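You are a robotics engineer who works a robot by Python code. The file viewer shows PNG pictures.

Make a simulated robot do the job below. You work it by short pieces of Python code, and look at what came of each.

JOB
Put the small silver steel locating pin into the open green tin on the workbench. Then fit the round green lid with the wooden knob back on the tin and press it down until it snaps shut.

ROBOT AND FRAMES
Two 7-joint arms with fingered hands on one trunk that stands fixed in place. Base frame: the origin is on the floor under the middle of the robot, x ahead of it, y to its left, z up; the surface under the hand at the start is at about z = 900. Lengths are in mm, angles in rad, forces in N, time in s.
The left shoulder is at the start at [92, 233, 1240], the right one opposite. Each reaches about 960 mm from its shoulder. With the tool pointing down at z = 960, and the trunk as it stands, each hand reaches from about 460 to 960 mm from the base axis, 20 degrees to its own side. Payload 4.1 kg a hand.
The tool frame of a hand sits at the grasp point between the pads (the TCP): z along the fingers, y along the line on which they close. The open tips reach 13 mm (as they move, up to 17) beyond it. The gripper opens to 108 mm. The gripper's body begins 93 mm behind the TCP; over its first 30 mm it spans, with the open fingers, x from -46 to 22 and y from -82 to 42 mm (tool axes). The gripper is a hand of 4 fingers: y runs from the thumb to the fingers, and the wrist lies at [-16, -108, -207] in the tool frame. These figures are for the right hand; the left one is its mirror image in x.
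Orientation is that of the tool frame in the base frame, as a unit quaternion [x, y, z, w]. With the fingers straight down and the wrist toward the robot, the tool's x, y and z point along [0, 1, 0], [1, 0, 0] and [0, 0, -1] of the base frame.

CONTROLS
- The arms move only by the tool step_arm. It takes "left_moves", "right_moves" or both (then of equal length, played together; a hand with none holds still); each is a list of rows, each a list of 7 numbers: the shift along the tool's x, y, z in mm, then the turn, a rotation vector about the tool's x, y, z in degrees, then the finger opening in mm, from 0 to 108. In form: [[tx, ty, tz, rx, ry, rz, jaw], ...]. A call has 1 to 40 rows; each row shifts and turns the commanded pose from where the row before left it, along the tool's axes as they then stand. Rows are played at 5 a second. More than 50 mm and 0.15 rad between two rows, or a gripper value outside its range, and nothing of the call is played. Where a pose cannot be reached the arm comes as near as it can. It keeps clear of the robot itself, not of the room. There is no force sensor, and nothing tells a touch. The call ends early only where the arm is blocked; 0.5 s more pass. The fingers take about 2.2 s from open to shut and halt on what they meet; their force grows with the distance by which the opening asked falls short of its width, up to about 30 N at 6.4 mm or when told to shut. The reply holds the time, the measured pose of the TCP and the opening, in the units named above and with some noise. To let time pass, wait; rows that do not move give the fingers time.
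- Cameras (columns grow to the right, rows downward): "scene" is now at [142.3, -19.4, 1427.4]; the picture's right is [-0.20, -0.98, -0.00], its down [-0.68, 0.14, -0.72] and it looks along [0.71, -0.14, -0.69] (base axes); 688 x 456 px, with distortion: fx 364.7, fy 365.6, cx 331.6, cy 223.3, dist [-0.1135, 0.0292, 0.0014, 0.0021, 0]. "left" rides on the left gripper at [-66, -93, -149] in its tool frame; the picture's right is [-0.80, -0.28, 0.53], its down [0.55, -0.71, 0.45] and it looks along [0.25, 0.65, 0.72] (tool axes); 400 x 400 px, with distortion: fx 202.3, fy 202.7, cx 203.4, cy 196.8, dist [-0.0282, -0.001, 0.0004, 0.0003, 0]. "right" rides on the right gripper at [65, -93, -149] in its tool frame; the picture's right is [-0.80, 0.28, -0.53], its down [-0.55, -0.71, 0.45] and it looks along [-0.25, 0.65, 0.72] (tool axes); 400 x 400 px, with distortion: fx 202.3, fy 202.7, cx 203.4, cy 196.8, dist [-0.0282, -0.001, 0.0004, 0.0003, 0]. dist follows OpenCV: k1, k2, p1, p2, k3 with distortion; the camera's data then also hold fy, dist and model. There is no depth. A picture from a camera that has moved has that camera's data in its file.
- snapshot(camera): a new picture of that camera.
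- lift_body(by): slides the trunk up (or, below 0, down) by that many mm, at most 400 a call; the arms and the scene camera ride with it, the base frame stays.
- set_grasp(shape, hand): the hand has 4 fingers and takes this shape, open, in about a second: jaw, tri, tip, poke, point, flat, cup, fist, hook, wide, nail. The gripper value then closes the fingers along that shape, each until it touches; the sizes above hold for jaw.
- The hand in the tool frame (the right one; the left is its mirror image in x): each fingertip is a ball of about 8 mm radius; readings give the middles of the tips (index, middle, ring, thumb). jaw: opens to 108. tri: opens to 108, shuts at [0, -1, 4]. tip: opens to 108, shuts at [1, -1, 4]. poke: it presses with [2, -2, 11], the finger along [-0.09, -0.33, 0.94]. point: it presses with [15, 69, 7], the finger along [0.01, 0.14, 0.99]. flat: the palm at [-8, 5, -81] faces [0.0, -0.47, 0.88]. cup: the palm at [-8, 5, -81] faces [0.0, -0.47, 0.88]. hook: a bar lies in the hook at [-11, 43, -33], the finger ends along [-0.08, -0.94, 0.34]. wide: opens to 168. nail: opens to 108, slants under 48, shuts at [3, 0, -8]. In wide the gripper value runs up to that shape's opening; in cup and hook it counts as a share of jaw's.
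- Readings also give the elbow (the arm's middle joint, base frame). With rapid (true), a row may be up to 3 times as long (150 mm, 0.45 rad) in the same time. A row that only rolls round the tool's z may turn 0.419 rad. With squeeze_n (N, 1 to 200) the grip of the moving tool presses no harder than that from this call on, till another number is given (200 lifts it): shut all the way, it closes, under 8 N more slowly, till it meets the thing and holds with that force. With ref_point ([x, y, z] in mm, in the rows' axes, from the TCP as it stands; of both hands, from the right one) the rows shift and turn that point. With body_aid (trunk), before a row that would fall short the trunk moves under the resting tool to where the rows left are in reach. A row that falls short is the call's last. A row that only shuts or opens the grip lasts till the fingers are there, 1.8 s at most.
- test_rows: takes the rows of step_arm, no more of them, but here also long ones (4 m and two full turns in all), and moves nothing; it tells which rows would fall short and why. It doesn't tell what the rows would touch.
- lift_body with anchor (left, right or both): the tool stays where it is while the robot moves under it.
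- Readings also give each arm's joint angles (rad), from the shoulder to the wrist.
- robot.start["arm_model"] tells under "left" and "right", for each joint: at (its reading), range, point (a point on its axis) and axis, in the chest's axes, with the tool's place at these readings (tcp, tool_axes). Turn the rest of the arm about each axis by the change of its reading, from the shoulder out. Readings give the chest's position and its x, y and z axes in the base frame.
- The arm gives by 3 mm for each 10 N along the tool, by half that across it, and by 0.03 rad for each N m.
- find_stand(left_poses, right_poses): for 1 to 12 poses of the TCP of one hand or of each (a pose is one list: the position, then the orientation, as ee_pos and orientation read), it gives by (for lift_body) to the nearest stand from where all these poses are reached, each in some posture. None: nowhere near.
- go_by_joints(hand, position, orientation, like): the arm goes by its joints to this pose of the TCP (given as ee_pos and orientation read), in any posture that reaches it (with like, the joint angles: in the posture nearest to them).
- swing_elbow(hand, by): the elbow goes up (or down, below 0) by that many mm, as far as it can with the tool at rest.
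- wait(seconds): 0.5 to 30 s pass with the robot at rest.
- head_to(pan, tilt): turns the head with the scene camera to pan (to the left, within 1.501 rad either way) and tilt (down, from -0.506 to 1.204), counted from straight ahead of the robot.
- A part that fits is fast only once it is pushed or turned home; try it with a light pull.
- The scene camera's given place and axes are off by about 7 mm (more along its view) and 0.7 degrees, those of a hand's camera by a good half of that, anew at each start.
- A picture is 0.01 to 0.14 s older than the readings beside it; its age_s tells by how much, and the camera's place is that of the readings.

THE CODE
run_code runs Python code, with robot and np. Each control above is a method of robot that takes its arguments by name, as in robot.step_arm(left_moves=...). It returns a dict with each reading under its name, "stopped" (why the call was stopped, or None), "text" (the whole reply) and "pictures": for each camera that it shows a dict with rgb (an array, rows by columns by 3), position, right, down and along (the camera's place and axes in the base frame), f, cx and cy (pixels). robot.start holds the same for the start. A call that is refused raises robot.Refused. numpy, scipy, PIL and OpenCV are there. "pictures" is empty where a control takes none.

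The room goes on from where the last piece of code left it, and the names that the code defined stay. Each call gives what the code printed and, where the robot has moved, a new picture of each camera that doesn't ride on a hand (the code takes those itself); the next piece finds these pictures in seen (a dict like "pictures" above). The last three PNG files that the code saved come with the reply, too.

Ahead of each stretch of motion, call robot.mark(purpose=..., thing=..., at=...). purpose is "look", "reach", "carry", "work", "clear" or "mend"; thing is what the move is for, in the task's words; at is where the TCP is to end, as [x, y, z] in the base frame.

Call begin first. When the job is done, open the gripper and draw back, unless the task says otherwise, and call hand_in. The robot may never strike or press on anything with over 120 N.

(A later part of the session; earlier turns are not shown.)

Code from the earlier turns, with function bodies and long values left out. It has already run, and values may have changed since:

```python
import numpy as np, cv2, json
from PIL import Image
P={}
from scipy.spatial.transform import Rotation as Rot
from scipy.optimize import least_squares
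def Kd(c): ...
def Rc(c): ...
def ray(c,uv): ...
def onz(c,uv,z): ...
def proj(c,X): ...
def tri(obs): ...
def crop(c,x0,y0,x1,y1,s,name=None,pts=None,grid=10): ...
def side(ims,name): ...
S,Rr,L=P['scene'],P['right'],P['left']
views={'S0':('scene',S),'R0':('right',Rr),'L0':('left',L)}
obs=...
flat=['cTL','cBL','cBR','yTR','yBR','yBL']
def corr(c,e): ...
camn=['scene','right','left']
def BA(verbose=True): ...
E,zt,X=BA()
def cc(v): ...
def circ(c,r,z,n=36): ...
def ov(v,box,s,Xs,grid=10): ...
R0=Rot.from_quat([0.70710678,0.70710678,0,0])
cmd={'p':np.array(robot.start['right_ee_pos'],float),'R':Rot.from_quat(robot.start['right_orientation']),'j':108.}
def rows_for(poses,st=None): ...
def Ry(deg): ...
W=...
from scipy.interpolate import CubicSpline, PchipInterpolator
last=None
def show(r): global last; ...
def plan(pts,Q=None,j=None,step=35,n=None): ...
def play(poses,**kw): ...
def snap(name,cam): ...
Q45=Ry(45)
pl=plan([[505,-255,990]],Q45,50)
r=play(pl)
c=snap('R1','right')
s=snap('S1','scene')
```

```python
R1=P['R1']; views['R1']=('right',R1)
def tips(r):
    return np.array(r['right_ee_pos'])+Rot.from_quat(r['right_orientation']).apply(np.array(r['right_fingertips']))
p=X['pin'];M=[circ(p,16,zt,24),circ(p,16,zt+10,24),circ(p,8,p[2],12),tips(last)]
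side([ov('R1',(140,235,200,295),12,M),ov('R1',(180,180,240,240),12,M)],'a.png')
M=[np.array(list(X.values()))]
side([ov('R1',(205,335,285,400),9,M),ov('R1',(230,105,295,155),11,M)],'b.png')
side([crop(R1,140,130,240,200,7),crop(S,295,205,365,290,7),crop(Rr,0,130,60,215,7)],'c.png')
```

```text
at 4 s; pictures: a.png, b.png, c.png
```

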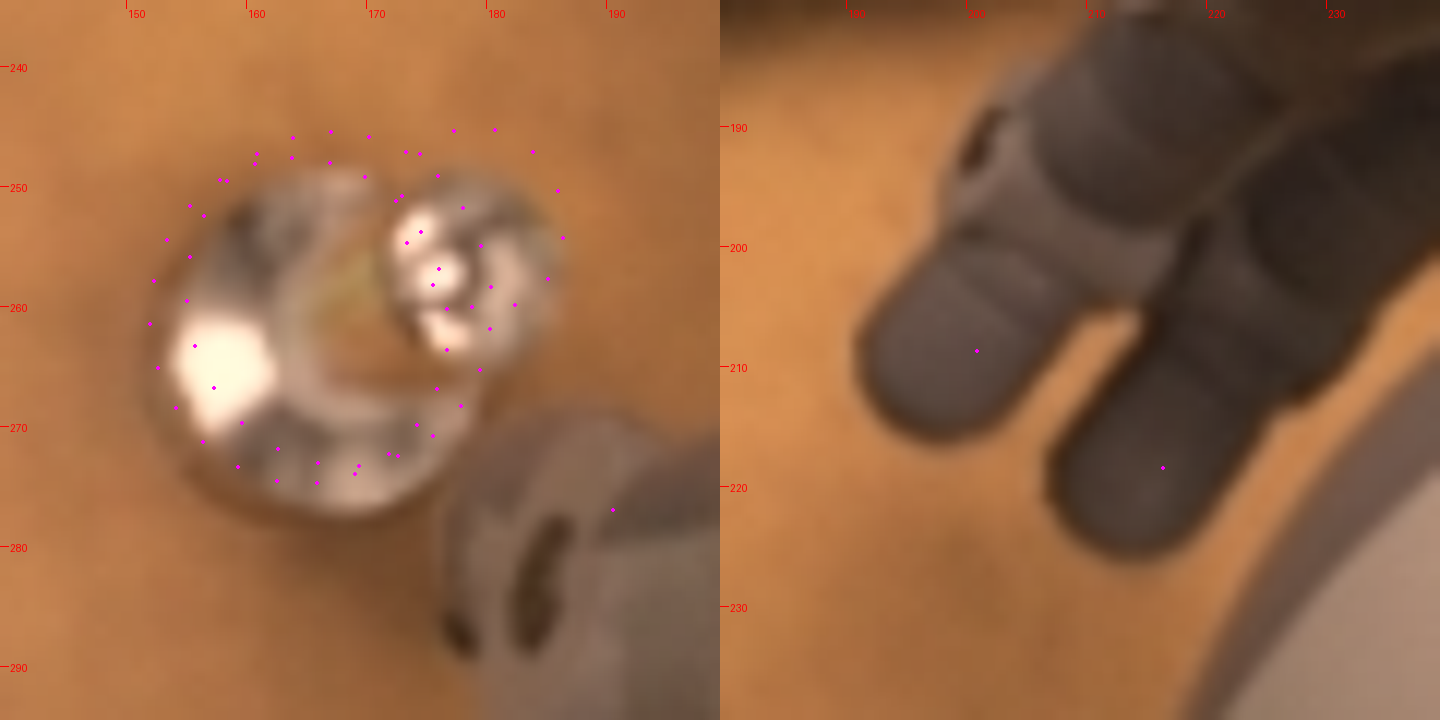

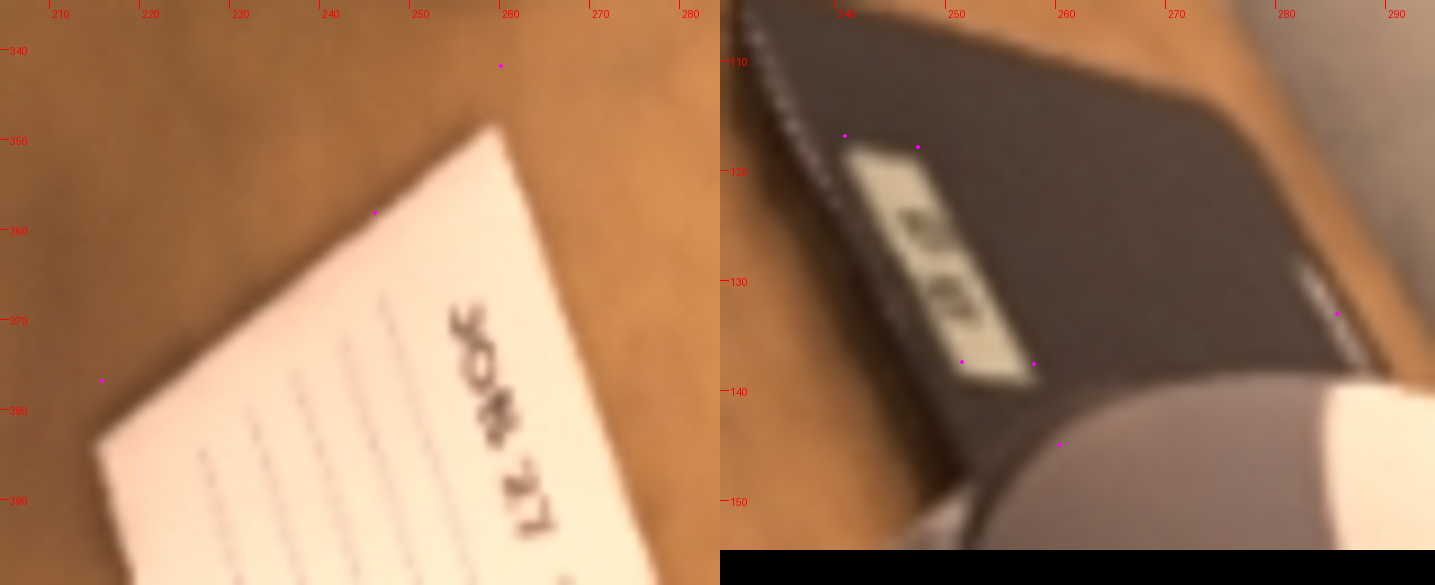

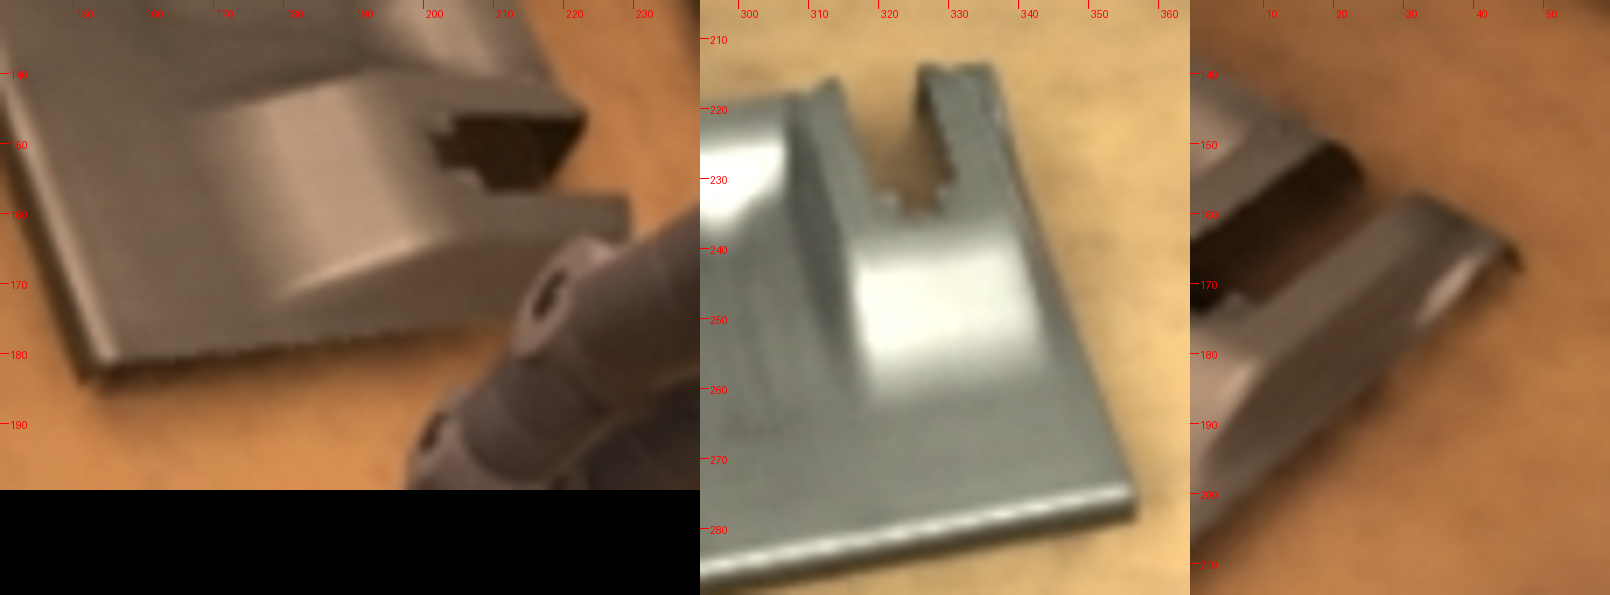

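```python
obs['cTL']['R1']=(259.4,348.0); obs['cBL']['R1']=(215,383.8)
obs['dBL']['R1']=(240.5,117.5); obs['dTL']['R1']=(247.3,118.7); obs['dTR']['R1']=(258.6,139.6); obs['dBR']['R1']=(251.2,138.7)
obs['pin']['R1']=(179,257)
obs['plate']={'S0':(356.8,278.8),'R1':(150.8,184.5)}
views['S1']=('scene',P['S1'])
E,zt,X=BA()
tp=tips(last); print(proj(cc('R1'),tp))
p=X['pin'];M=[circ(p,16,zt,24),circ(p,16,zt+10,24),circ(p,8,p[2],12),tp]
side([ov('R1',(140,235,200,295),12,M),ov('R1',(180,180,240,240),12,M)],'a.png')
side([ov('S1',(390,225,460,290),12,M)],'b.png')
```

```text
cost 20.773539531974077 n 50 zt 904.0 3.0
scene [ 7.4  0.4 -0.7] [ 0.06 -0.01  0.25]
right [ 4.9 -1.7  5.1] [ 0.13 -0.04  0.11]
left [2.  0.8 1.6] [ 0.05 -0.11 -0.06]
cTL [ 598.2 -399.9  904.4] [1.9 1.3 3. ]
cBL [ 521.  -394.5  904.3] [1.5 1.2 3. ]
cBR [ 512.  -522.1  904.3] [1.6 1.5 3. ]
yTR [ 591.6 -711.1  904.4] [2.1 2.2 3. ]
yBR [ 514.3 -718.8  904.3] [1.9 2.1 3. ]
yBL [ 498.5 -591.8  904.3] [1.7 1.6 3. ]
dTL [822.4   0.2 923.2] [2.8 2.2 3.1]
dTR [822.4 -61.4 922.3] [2.8 2.  3.1]
dBR [797.8 -61.2 920.7] [2.7 2.  3.1]
dBL [796.9  -0.3 922.5] [2.7 2.1 3.1]
T [810.4 -85.5 924.9] [2.8 1.9 3.2]
logo [985.2 -29.  922.9] [4.1 2.4 3.8]
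knob [ 618.  -330.3  943.5] [2.  1.3 3.1]
pin [ 507.1 -259.3  945.1] [1.5 1.2 2.8]
rim [ 825.7 -197.   985.7] [2.9 1.7 3. ]
plate [ 524.4 -151.1  904.9] [1.6 1.5 2.9]
[[197.447 208.707]
 [213.306 218.65 ]
 [272.839 242.005]
 [185.662 278.678]]
at 4 s; pictures: a.png, b.png
```

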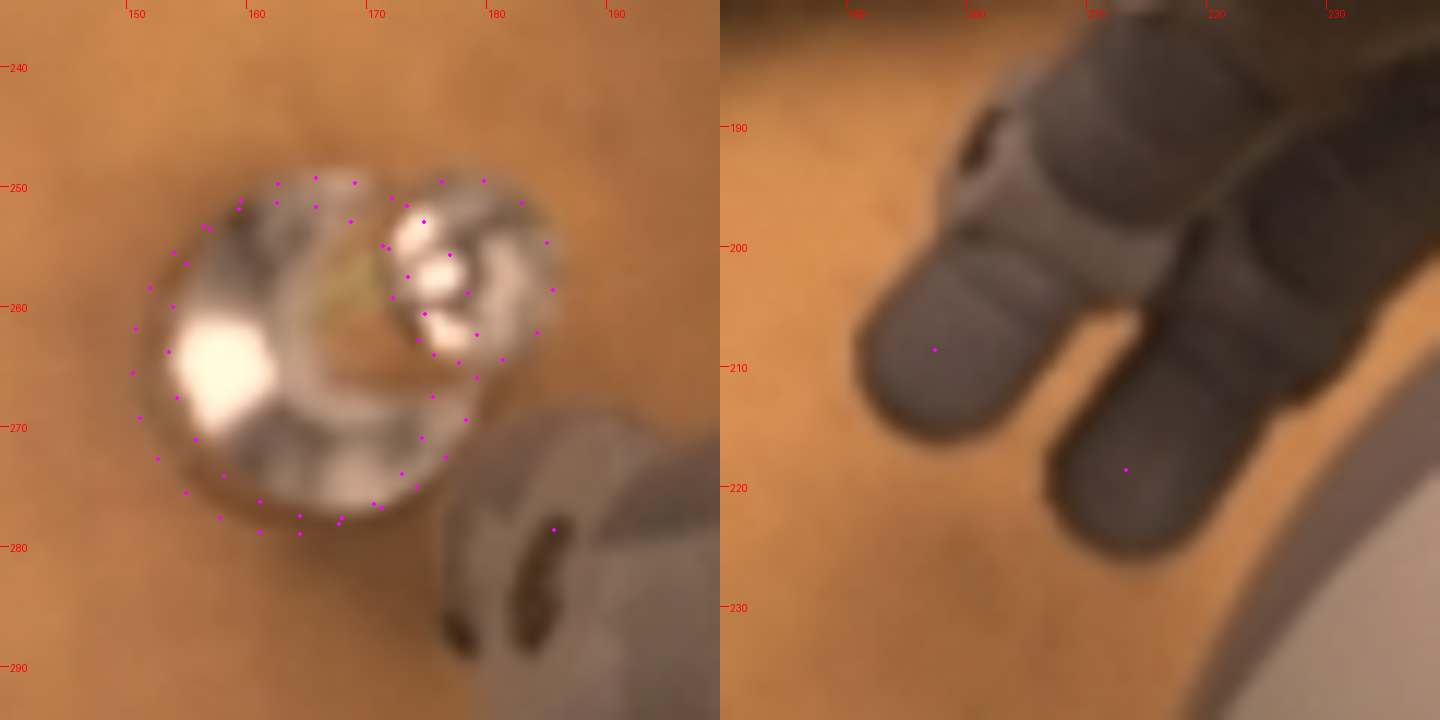

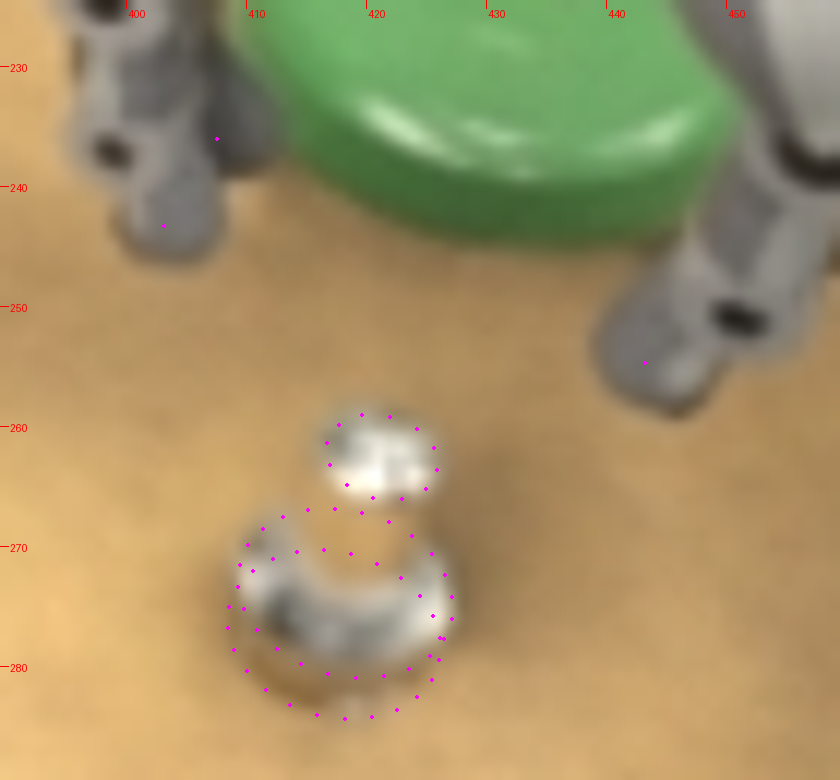

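```python
known=[('R1',tp[0],(198,209.2),.6),('R1',tp[1],(214,219.2),.6),('S1',tp[0],(404,242.2),.6),('S1',tp[3],(443.7,253.7),.6)]
def BA(verbose=True):
    names=list(obs); X0=[tri([(views[v][1],uv) for v,uv in obs[n].items()])[0] for n in names]
    vn=list(views)
    def unpack(p):
        E={c:p[6*i:6*i+6] for i,c in enumerate(camn)}
        V={v:p[19+6*i:25+6*i] for i,v in enumerate(vn)}
        X=p[19+6*len(vn):].reshape(-1,3); return E,p[18],V,X
    def f(p):
        E,zt,V,X=unpack(p); r=[]
        C={v:corr(corr(views[v][1],V[v]),E[views[v][0]]) for v in vn}
        for n,x in zip(names,X):
            for v,uv in obs[n].items(): r+=list((proj(C[v],x)[0]-uv)/0.4)
            if n in flat: r.append((x[2]-zt-0.3)/0.3)
        for v,x,uv,sg in known: r+=list((proj(C[v],x)[0]-uv)/sg)
        for c in camn:
            k=1 if c=='scene' else .55
            r+=list(E[c][:3]/(np.array([5,5,7])*k))+list(E[c][3:]/(0.007*k))
        for v in vn: r+=list(V[v][:3]/0.3)+list(V[v][3:]/0.001)
        r.append((zt-900)/10)
        return np.array(r)
    p0=np.r_[np.zeros(18),900,np.zeros(6*len(vn)),np.ravel(X0)]
    s=least_squares(f,p0,x_scale='jac')
    E,zt,V,X=unpack(s.x); cov=np.linalg.inv(s.jac.T@s.jac); sd=np.sqrt(np.diag(cov))
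    sX=sd[19+6*len(vn):].reshape(-1,3)
    if verbose:
        print('cost',s.cost,'n',len(s.fun)-len(s.x),'zt',zt.round(1),sd[18].round(1))
        for c in camn: print(c,E[c][:3].round(1),np.degrees(E[c][3:]).round(2))
        for n,x,q in zip(names,X,sX):
            if n in ('pin','knob','rim') or verbose==2: print(n,x.round(1),q.round(1))
    return E,zt,dict(zip(names,X))
E,zt,X=BA()
g=np.array([X['pin'][0],X['pin'][1],zt+35])
# V of the two fingers puts the stem about 1.5 mm toward the fingers
g=g-Q45.apply([-0.5,1.0,0])+np.array([0.4,-0.6,-0.5])
print(g)
assert np.linalg.norm(g-[507,-260,938])<6
robot.mark(purpose='reach',thing='small silver steel locating pin',at=g.round(1).tolist())
r=play(plan([g+[0,0,25],g],j=38,n=5))
c=snap('R2','right'); s=snap('S2','scene')
side([crop(c,140,180,260,300,6),crop(s,380,215,470,305,8)],'a.png')
```

```text
cost 19.33718199967397 n 58 zt 902.5 2.1
scene [ 7.3  1.4 -0.5] [0.08 0.05 0.26]
right [ 4.6 -1.9  6.2] [0.13 0.04 0.1 ]
left [2.  1.4 2.7] [ 0.07 -0.04 -0.06]
knob [ 618.6 -329.7  941.8] [1.7 0.9 2.3]
pin [ 507.5 -258.6  943.7] [1.2 0.5 1.8]
rim [ 826.6 -196.1  984. ] [2.6 1.2 2.2]
[ 506.811 -259.512  936.956]
{'stopped': None, 'clock': 5.4, 'right_ee_pos': [504.9, -257.7, 938.9], 'right_orientation': [0.383, 0.924, -0.002, 0.0], 'right_grip_width': 34.3, 'right_fingertips': [[10.0, 25.7, 4.3], [-8.8, 26.1, 3.7], [-27.5, -6.7, -60.8], [-2.1, -26.3, 2.8]], 'right_joint angles': [0.45, 1.3, -0.63, 2.398, 1.066, -0.993, 0.363], 'right_elbow': [197.2, -593.4, 1131.9], 'chest position': [3.7, -1.4, 1217.9]}
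err [-1.9  1.8  1.9] [-0.21  0.09 -0.03]
at 5 s; pictures: scene, a.png
```

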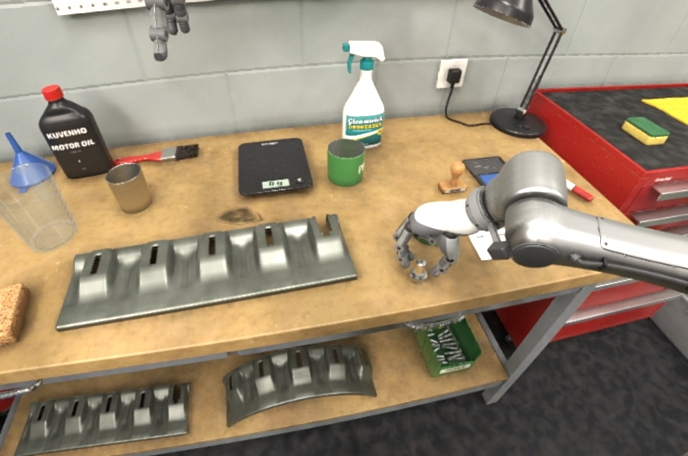

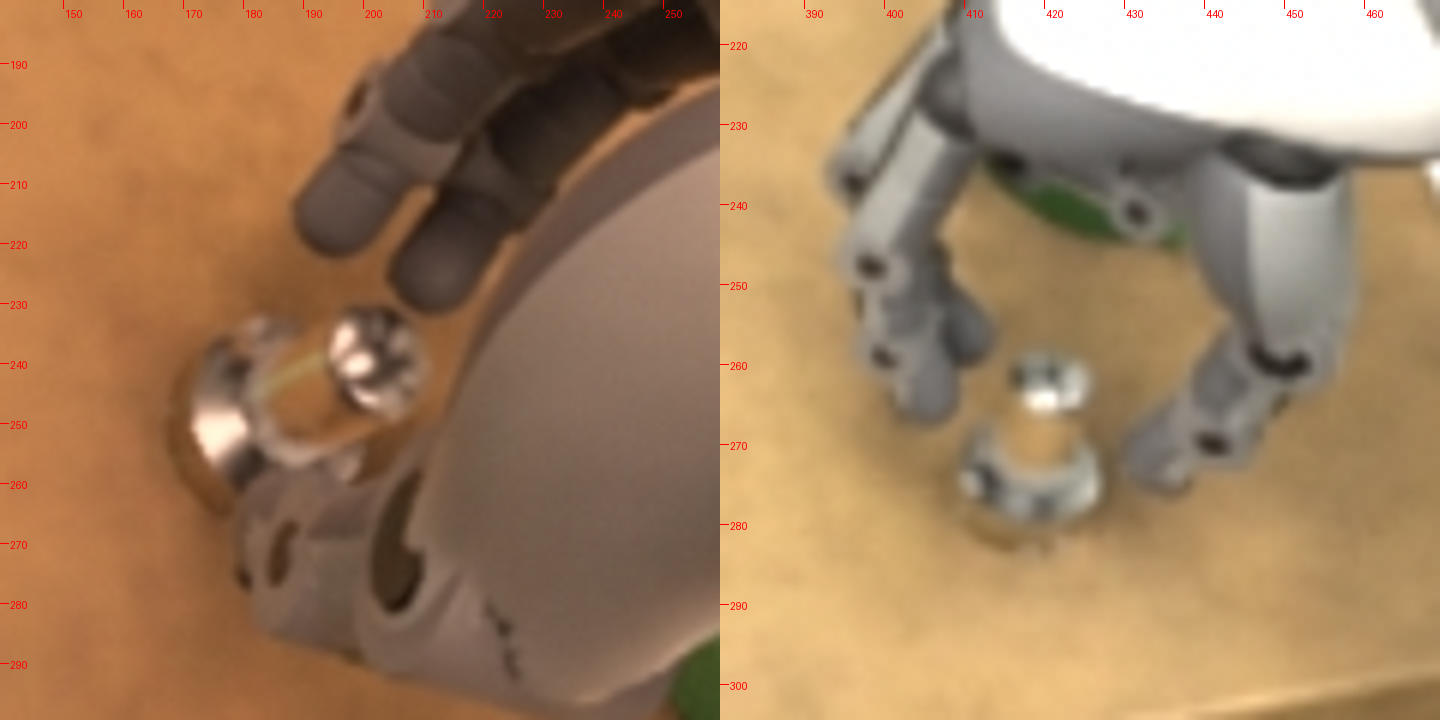

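```python
views['R2']=('right',P['R2']); views['S2']=('scene',P['S2'])
obs['pin']['R2']=(202,239.6)
tp=tips(last); known+=[('R2',tp[0],(195.6,215.2),.7),('R2',tp[1],(211.6,224.6),.7)]
E,zt,X=BA()
Qm=Rot.from_quat(last['right_orientation'])
d=Qm.inv().apply(X['pin']-np.array(last['right_ee_pos'])); print('pin in tool',d)
sh=Q45.apply([d[0],0,0]); print(sh); assert abs(d[0])<4
q=cmd['p']+sh
r=play([(q,Q45,30),(q,Q45,0)],squeeze_n=15)
c=snap('R3','right'); s=snap('S3','scene')
side([crop(c,140,180,260,300,6),crop(s,380,215,470,305,8)],'a.png')
```

```text
cost 24.056202629217122 n 64 zt 902.2 2.0
scene [ 7.1  1.6 -0. ] [0.1  0.05 0.31]
right [ 3.9 -2.5  6.7] [0.16 0.06 0.16]
left [2.  1.9 3. ] [ 0.1  -0.04 -0.07]
knob [ 618.6 -329.2  941.5] [1.6 0.8 2.2]
pin [ 507.5 -258.1  943. ] [1.1 0.4 1.6]
rim [ 826.2 -195.5  983.6] [2.5 1.1 2.2]
pin in tool [-2.101  1.507 -4.062]
[ 1.485 -1.485  0.   ]
{'stopped': None, 'clock': 6.8, 'right_ee_pos': [506.0, -258.9, 938.7], 'right_orientation': [0.383, 0.924, -0.002, 0.0], 'right_grip_width': 8.4, 'right_fingertips': [[10.9, 10.5, 5.1], [-10.2, 12.5, 3.6], [-27.2, -6.9, -61.9], [0.3, -13.8, 2.5]], 'right_joint angles': [0.452, 1.3, -0.63, 2.393, 1.072, -0.99, 0.356], 'right_elbow': [197.2, -593.4, 1131.9], 'chest position': [3.7, -1.3, 1217.8]}
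err [-2.3  2.1  1.7] [-0.21  0.09 -0.03]
at 7 s; pictures: scene, a.png
```

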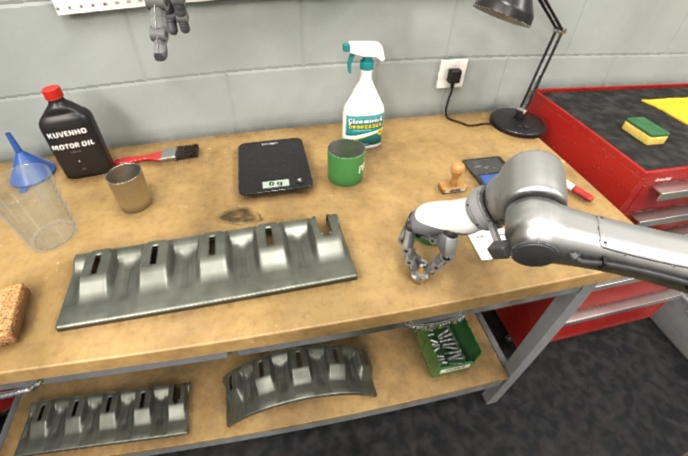

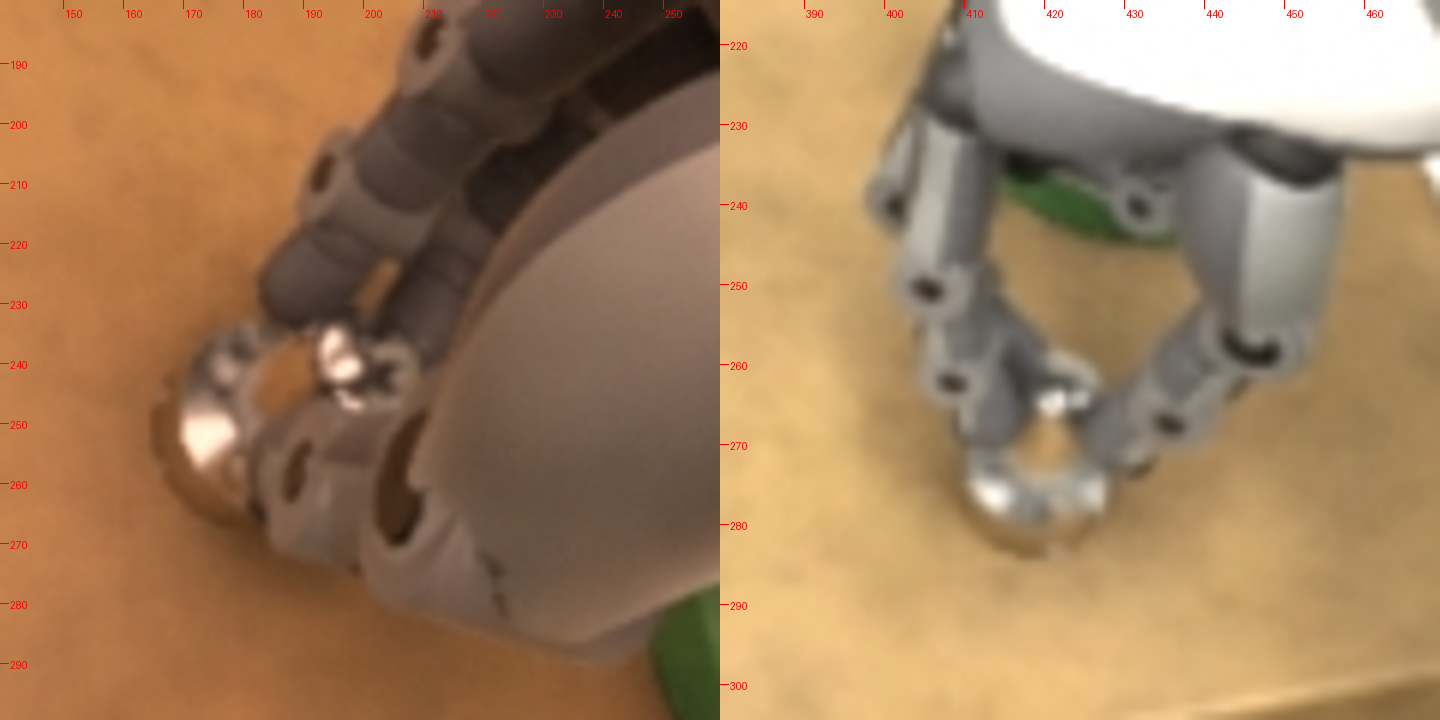

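```python
views['R3']=('right',P['R3']); views['S3']=('scene',P['S3'])
ee=np.array(last['right_ee_pos']);Qm=Rot.from_quat(last['right_orientation'])
def ontoolx(v,uv,x):
    c=cc(v);o=Qm.inv().apply(c['position']-ee);d=Qm.inv().apply(ray(c,uv));return (o+d*(x-o[0])/d[0]).round(1)
for n,uv,x in [('iDIP',(408.5,262.3),19),('iPIP',(405.5,250.5),19),('mPIP',(401,240),0),('mPIPout',(398,238),-4),('tIP',(435.5,267.5),8),('tMCP',(446,258.5),8),('tout',(453.5,259),0),('tout2',(457,240),0),('ring',(431.5,240.5),-19)]:
    print(n,ontoolx('S3',uv,x))
print(Qm.inv().apply(tri([(cc('S3'),(408.5,262.3)),(cc('R3'),(193,208.5))])[0]-ee),Qm.inv().apply(tri([(cc('S3'),(405.5,250.5)),(cc('R3'),(211,185.5))])[0]-ee))
print(Qm.inv().apply(tri([(cc('S3'),(435.5,267.5)),(cc('R3'),(188.7,258))])[0]-ee),Qm.inv().apply(tri([(cc('S3'),(446,258.5)),(cc('R3'),(205.5,261))])[0]-ee))
# virtual tin rim round the fingers at several depths
ims=[]
for dep in [25,35,45]:
    ctr=ee+Qm.apply([0,-3,0])
    ims.append(ov('S3',(385,215,470,300),6,[circ(ctr,41,ee[2]+dep,60)]))
side(ims,'a.png')
```

```text
iDIP [ 19.   18.  -13.4]
iPIP [ 19.   27.4 -37.5]
mPIP [  0.   44.7 -35.9]
mPIPout [ -4.   52.1 -33.2]
tIP [  8.  -25.8 -17.7]
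tMCP [  8.  -37.4 -48. ]
tout [  0.  -47.8 -45.6]
tout2 [  0.  -43.3 -87.2]
ring [-19.   -1.7 -45.2]
[ 18.121  18.119 -12.035] [ 19.95   27.009 -38.181]
[  8.933 -26.033 -18.73 ] [ 12.482 -38.207 -52.505]
at 7 s; pictures: a.png
```

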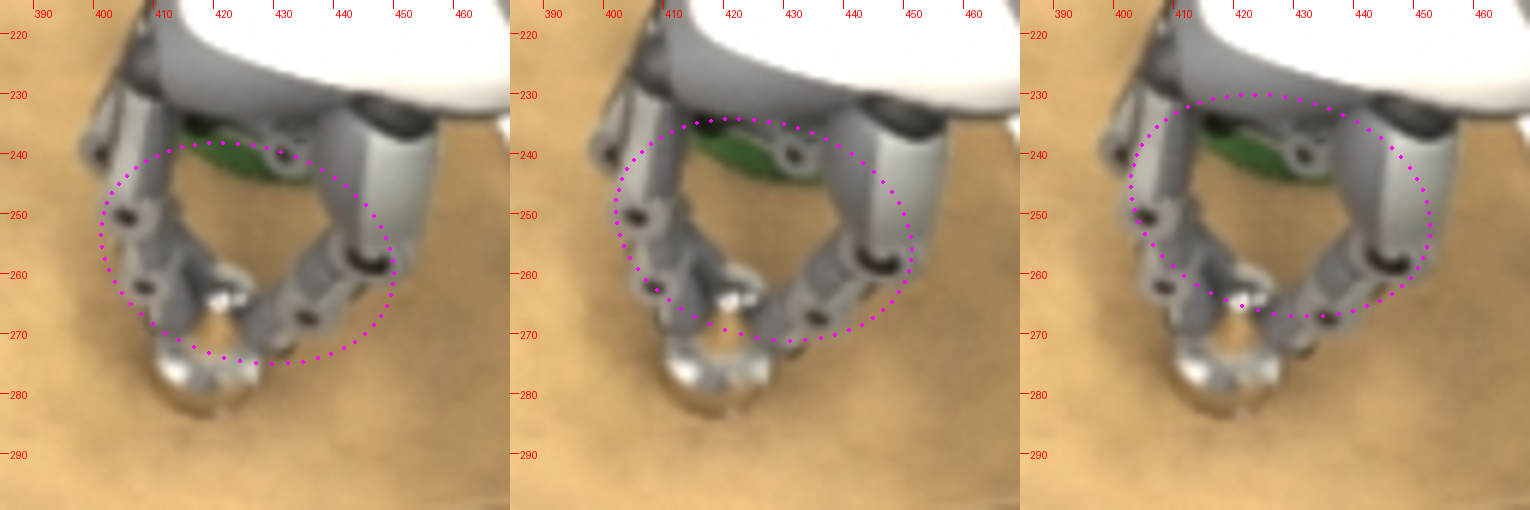

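```python
t=X['rim']
tg=np.array([t[0],t[1],1040.])-Q45.apply([-1,2,0])
robot.mark(purpose='carry',thing='small silver steel locating pin',at=[round(tg[0]),round(tg[1]),972])
p0=cmd['p']
pl=plan([p0+[2,0,30],p0+[45,9,80],[700,-222,1052],[790,-203,1050],tg],step=32)
print(len(pl),robot.test_rows(right_moves=rows_for(pl))['text'])
r=play(pl)
c=snap('R4','right'); s=snap('S4','scene'); l=snap('L4','left')
views['R4']=('right',c);views['S4']=('scene',s);views['L4']=('left',l)
M=[circ(t,42.5,t[2]),circ(t,42.5,zt)]
side([ov('R4',(100,180,260,340),6,M),ov('S4',(310,100,390,195),8,M)],'a.png')
Image.fromarray(c['rgb']).resize((1000,1000),Image.BICUBIC).save('r.png')
```

```text
15 every row is in reach
right fingertips at the last pose, as now bent (base frame): [[822.0, -181.0, 1037.0], [839.0, -193.0, 1038.0], [837.0, -219.0, 1104.0], [813.0, -205.0, 1039.0]]
{'stopped': None, 'clock': 10.3, 'right_ee_pos': [820.6, -194.2, 1042.7], 'right_orientation': [0.383, 0.924, -0.002, -0.001], 'right_grip_width': 0.0, 'right_fingertips': [[10.2, 5.0, 4.9], [-9.5, 1.6, 1.9], [-27.4, -6.1, -69.4], [1.8, -1.4, 1.8]], 'right_joint angles': [1.227, 0.724, -0.782, 1.225, 1.365, -1.211, -0.154], 'right_elbow': [434.5, -394.6, 1175.5], 'chest position': [5.9, -0.3, 1218.1]}
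err [-3.5  2.   2.7] [-0.17  0.19 -0.03]
at 10 s; pictures: scene, a.png, r.png
```

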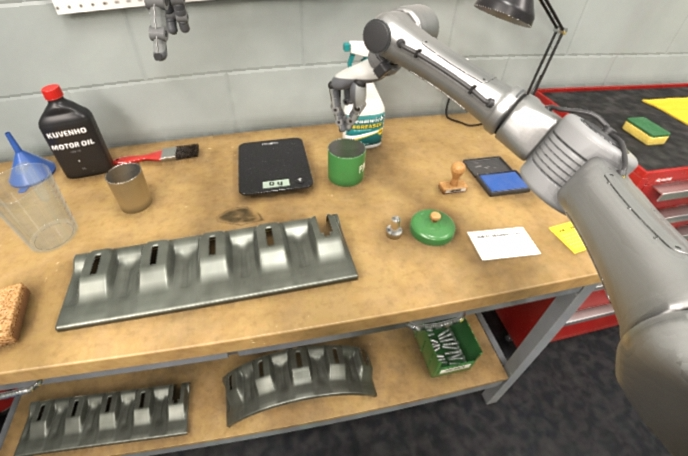

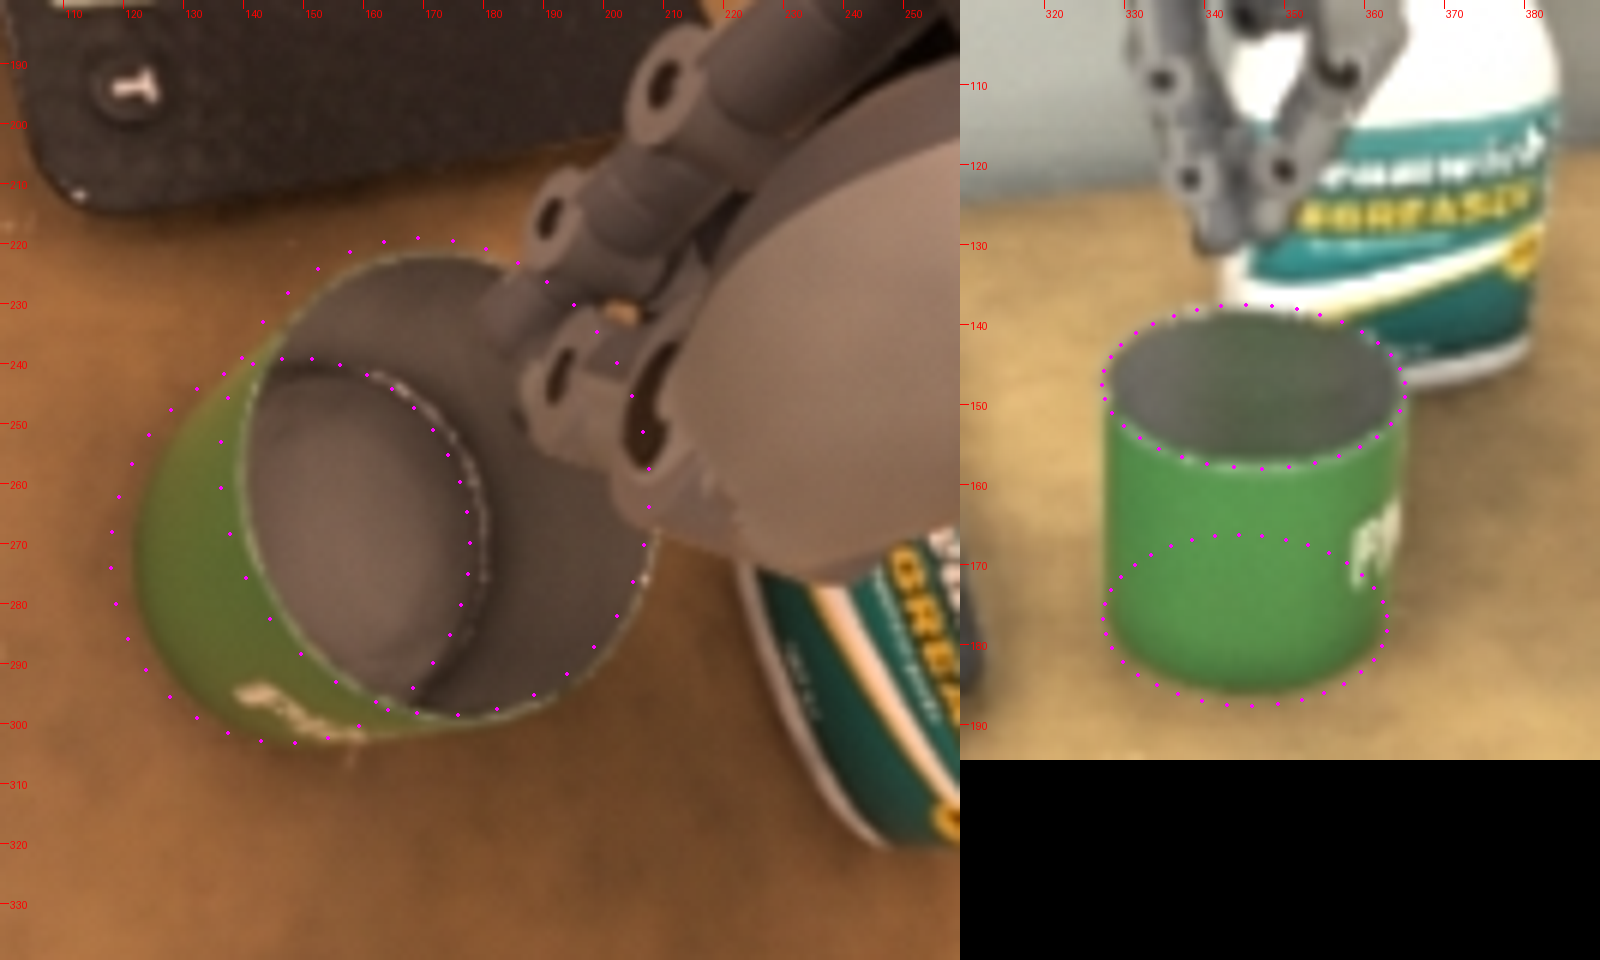

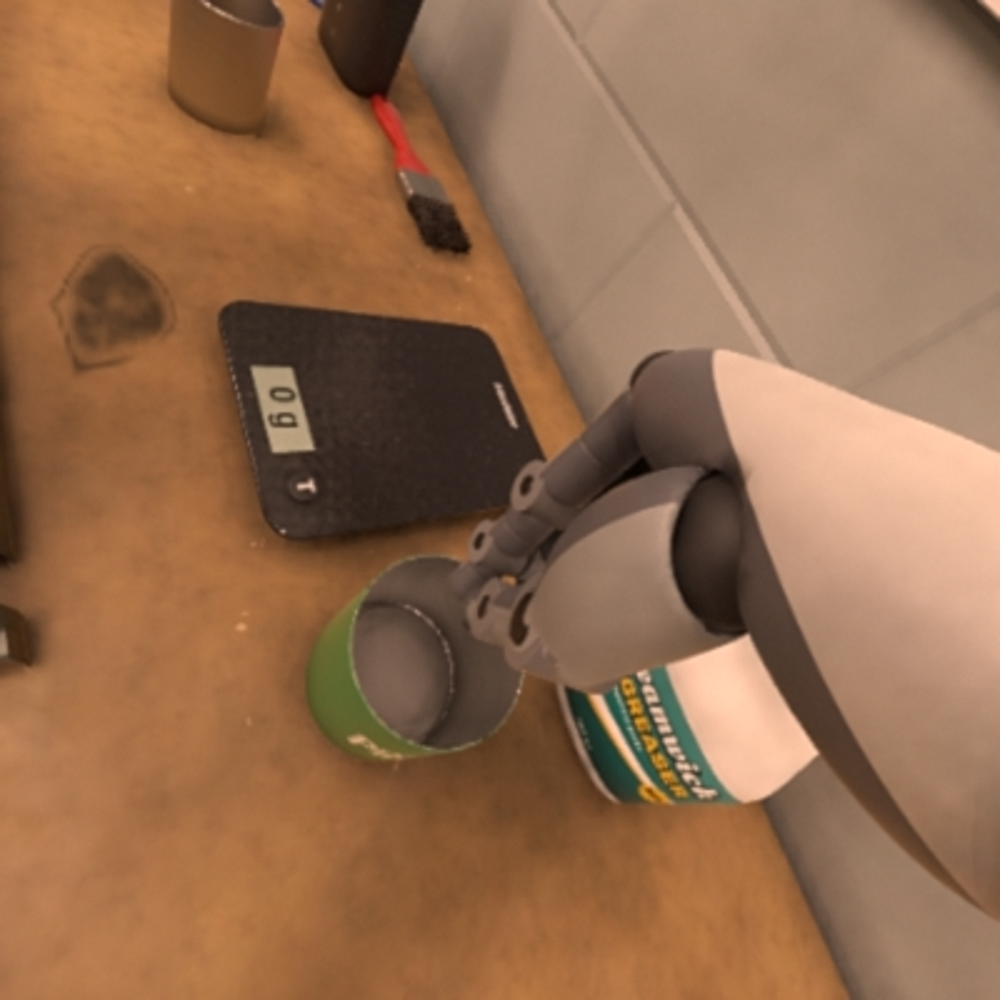

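```python
S4=P['S4'];R4=P['R4']
side([crop(S4,378,200,462,252,10),crop(S,378,200,462,252,10)],'a.png')
side([crop(P['R2'],160,220,220,275,14),crop(P['R3'],160,220,220,275,14)],'b.png')
side([crop(R4,130,212,218,308,10),crop(R4,90,135,215,205,6)],'c.png')
print(onz(cc('S4'),(394.5,233),zt+6))
```

```text
[ 617.527 -249.308  908.179]
at 10 s; pictures: a.png, b.png, c.png
```

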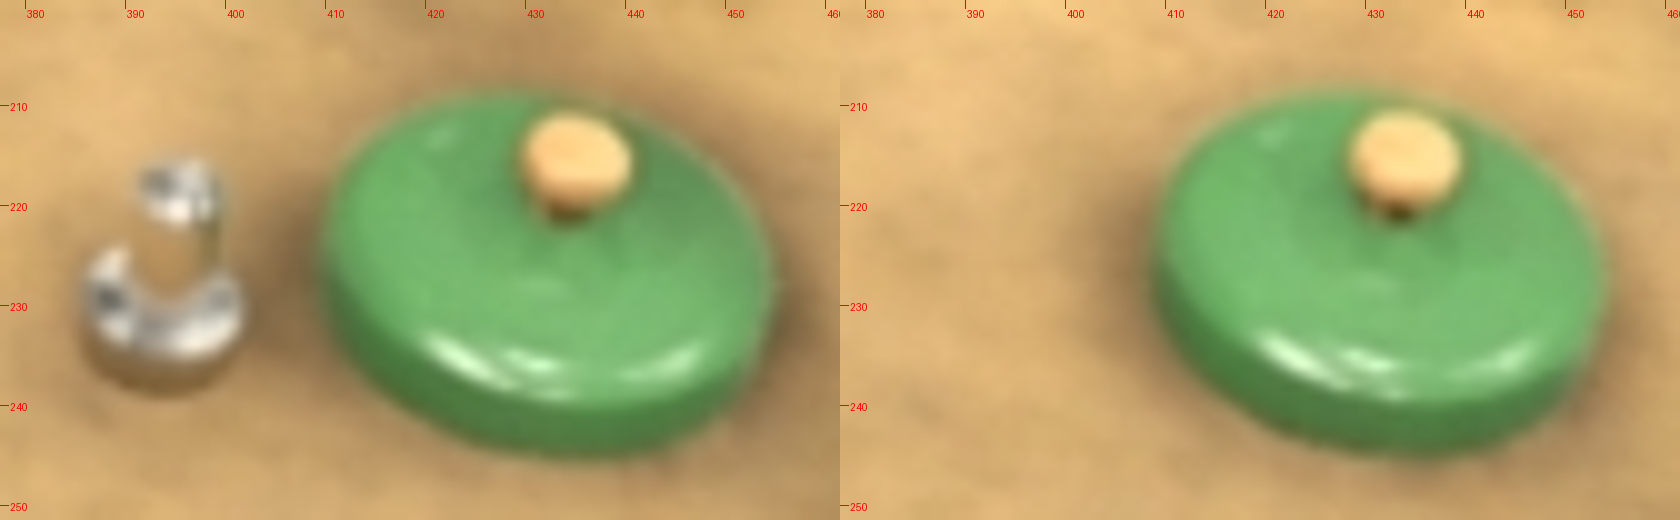

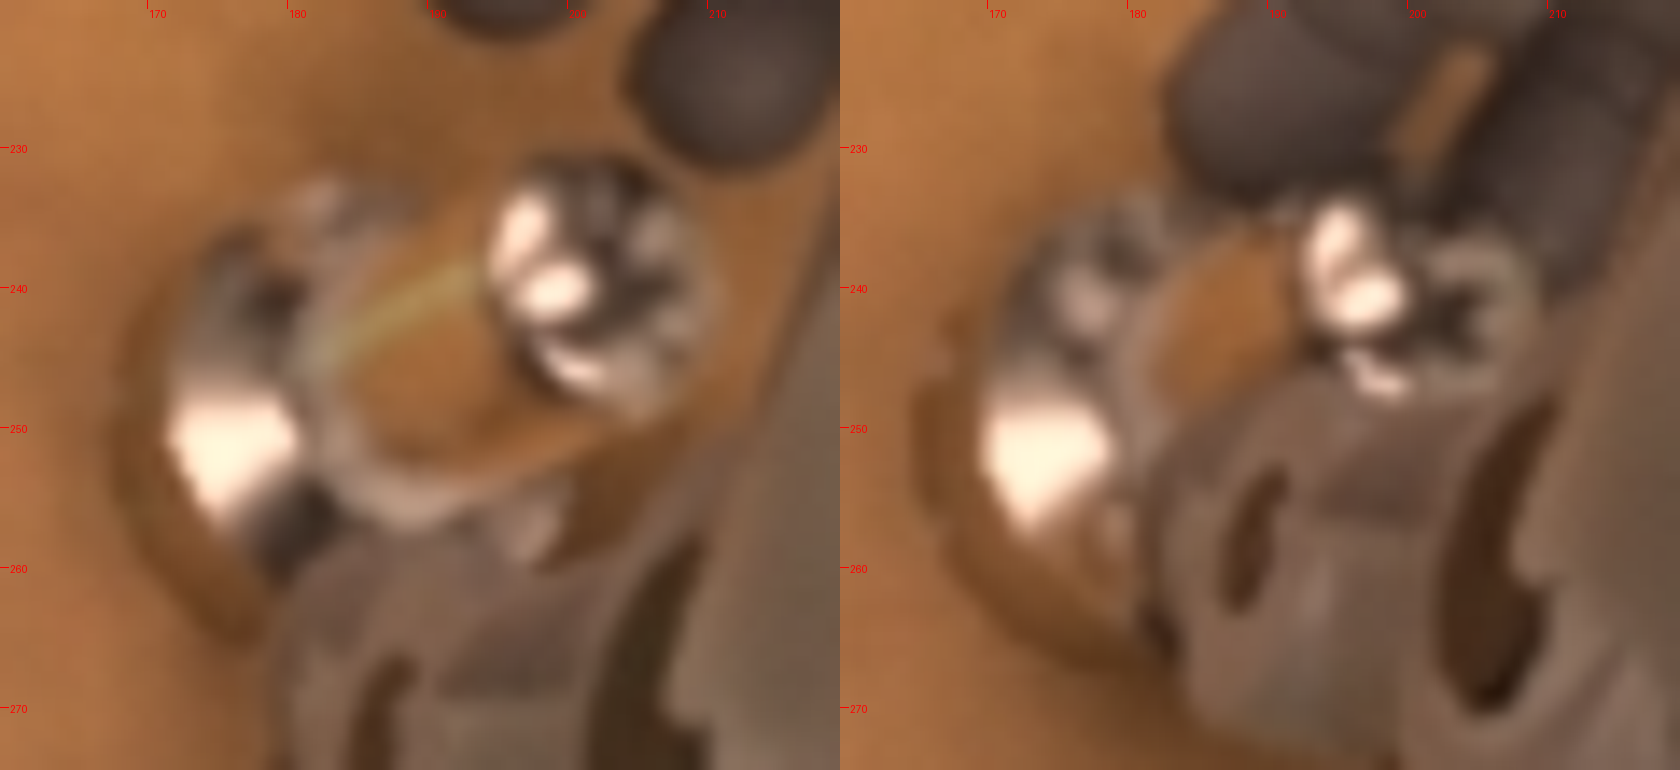

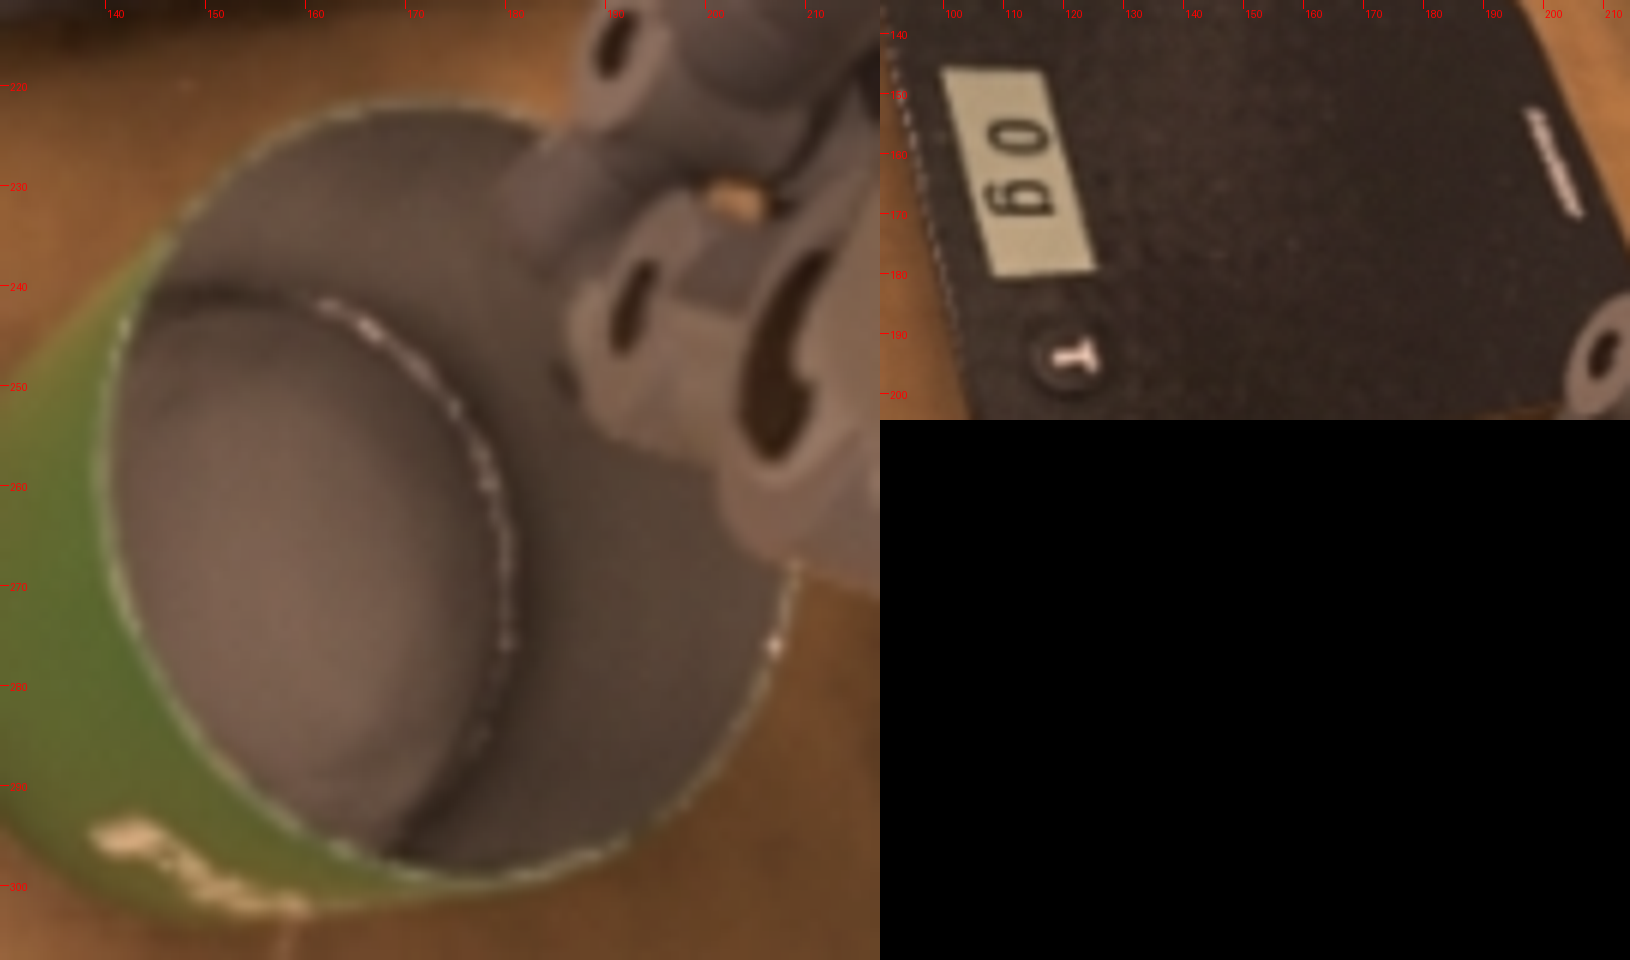

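```python
obs['dBL']['R4']=(99.5,145.5); obs['dTL']['R4']=(116.3,146.2); obs['dTR']['R4']=(125.7,179.3); obs['dBR']['R4']=(108.3,180.6); obs['T']['R4']=(122.2,193.6); obs['logo']['R4']=(201.8,161.5)
def fc(x0,y0,s,pts,ox=0): return [((x-ox)/s+x0-.5,y/s+y0-.5) for x,y in pts]
rimpts={'R4':fc(130,212,10,[(420,101),(330,114),(250,155),(185,213),(125,322),(103,430),(103,520),(130,620),(180,718),(230,775),(290,820),(340,850),(410,875),(490,882),(590,855),(680,803),(735,735),(775,645),(793,580),(510,118)]),
'S0':fc(318,132,9,[(88,140),(110,96),(160,68),(100,185),(130,208),(180,229),(240,238),(290,236),(330,229),(378,210),(410,183),(422,150)]),
'R0':fc(86,104,9,[(597,145),(610,190),(645,238),(700,278),(765,303),(825,313),(880,308),(925,280),(943,230),(920,160),(870,110),(820,80),(780,64)],504),
'L0':fc(340,134,9,[(1050,205),(1062,155),(1100,105),(1160,68),(1222,48),(1275,40),(1345,43),(1420,63),(1480,108),(1508,175),(1490,240),(1440,290),(1370,326),(1300,341),(1240,342),(1160,326),(1095,292),(1062,252)],1008)}
del obs['rim']
def BA(verbose=True):
    global rimfit,VV
    names=list(obs); X0=[tri([(views[v][1],uv) for v,uv in obs[n].items()])[0] for n in names]
    vn=[v for v in views if any(v in o for o in obs.values()) or v in rimpts or any(v==k[0] for k in known)]
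    def unpack(p):
        E={c:p[6*i:6*i+6] for i,c in enumerate(camn)}
        V={v:p[23+6*i:29+6*i] for i,v in enumerate(vn)}
        X=p[23+6*len(vn):].reshape(-1,3); return E,p[18],V,X
    def f(p):
        E,zt,V,X=unpack(p); r=[]
        C={v:corr(corr(views[v][1],V[v]),E[views[v][0]]) for v in vn}
        for n,x in zip(names,X):
            for v,uv in obs[n].items(): r+=list((proj(C[v],x)[0]-uv)/0.4)
            if n in flat: r.append((x[2]-zt-0.3)/0.3)
        for v,x,uv,sg in known: r+=list((proj(C[v],x)[0]-uv)/sg)
        for v,pts in rimpts.items():
            u=proj(C[v],circ(p[19:21],p[22],p[21],180)); pts=np.array(pts)
            i=np.argmin(((u[None]-pts[:,None])**2).sum(2),1); tg=u[(i+1)%180]-u[i-1]; tg/=np.linalg.norm(tg,axis=1)[:,None]
            dd=pts-u[i]; r+=list((dd[:,0]*tg[:,1]-dd[:,1]*tg[:,0])/0.5)
        for c in camn:
            k=1 if c=='scene' else .55
            r+=list(E[c][:3]/(np.array([5,5,7])*k))+list(E[c][3:]/(0.007*k))
        for v in vn: r+=list(V[v][:3]/0.3)+list(V[v][3:]/0.001)
        r.append((zt-900)/10)
        return np.array(r)
    p0=np.r_[np.zeros(18),900,826,-196,984,42,np.zeros(6*len(vn)),np.ravel(X0)]
    s=least_squares(f,p0,x_scale='jac')
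    E,zt,VV,X=unpack(s.x); cov=np.linalg.inv(s.jac.T@s.jac); sd=np.sqrt(np.diag(cov))
    sX=sd[23+6*len(vn):].reshape(-1,3); rimfit=s.x[19:23]
    if verbose:
        print('cost',s.cost,'n',len(s.fun)-len(s.x),'zt',zt.round(1),sd[18].round(1),'rim',rimfit.round(1),sd[19:23].round(1))
        for c in camn: print(c,E[c][:3].round(1),np.degrees(E[c][3:]).round(2))
        for n,x,q in zip(names,X,sX):
            if n[:3] in ('pin','kno') or verbose==2: print(n,x.round(1),q.round(1))
    D=dict(zip(names,X)); D['rim']=rimfit[:3]
    return E,zt,D
import time; t0=time.time()
E,zt,X=BA(); print(time.time()-t0)
p=X['pin']
prof=[(16,0),(16,9),(9.5,16),(8,18),(8,39),(5,45)]
ims=[]
for v,box,s in [('R2',(160,220,220,275),14),('R1',(140,235,200,290),14)]:
    ims.append(ov(v,box,s,[circ(p,r,zt+z,30) for r,z in prof]))
side(ims,'a.png')
```

```text
cost 34.06869381706515 n 132 zt 903.3 1.7 rim [ 829.8 -197.4  981.2   42.3] [1.1 0.6 1.4 0.2]
scene [5.2 0.3 1.1] [ 0.21 -0.16  0.27]
right [ 3.8 -3.4  6.8] [0.4  0.02 0.1 ]
left [3.7 1.2 4.9] [ 0.13 -0.13 -0.07]
knob [ 617.8 -329.7  941.7] [1.4 0.8 2. ]
pin [ 507.1 -258.2  943.5] [0.9 0.4 1.3]
4.824361562728882
at 10 s; pictures: a.png
```

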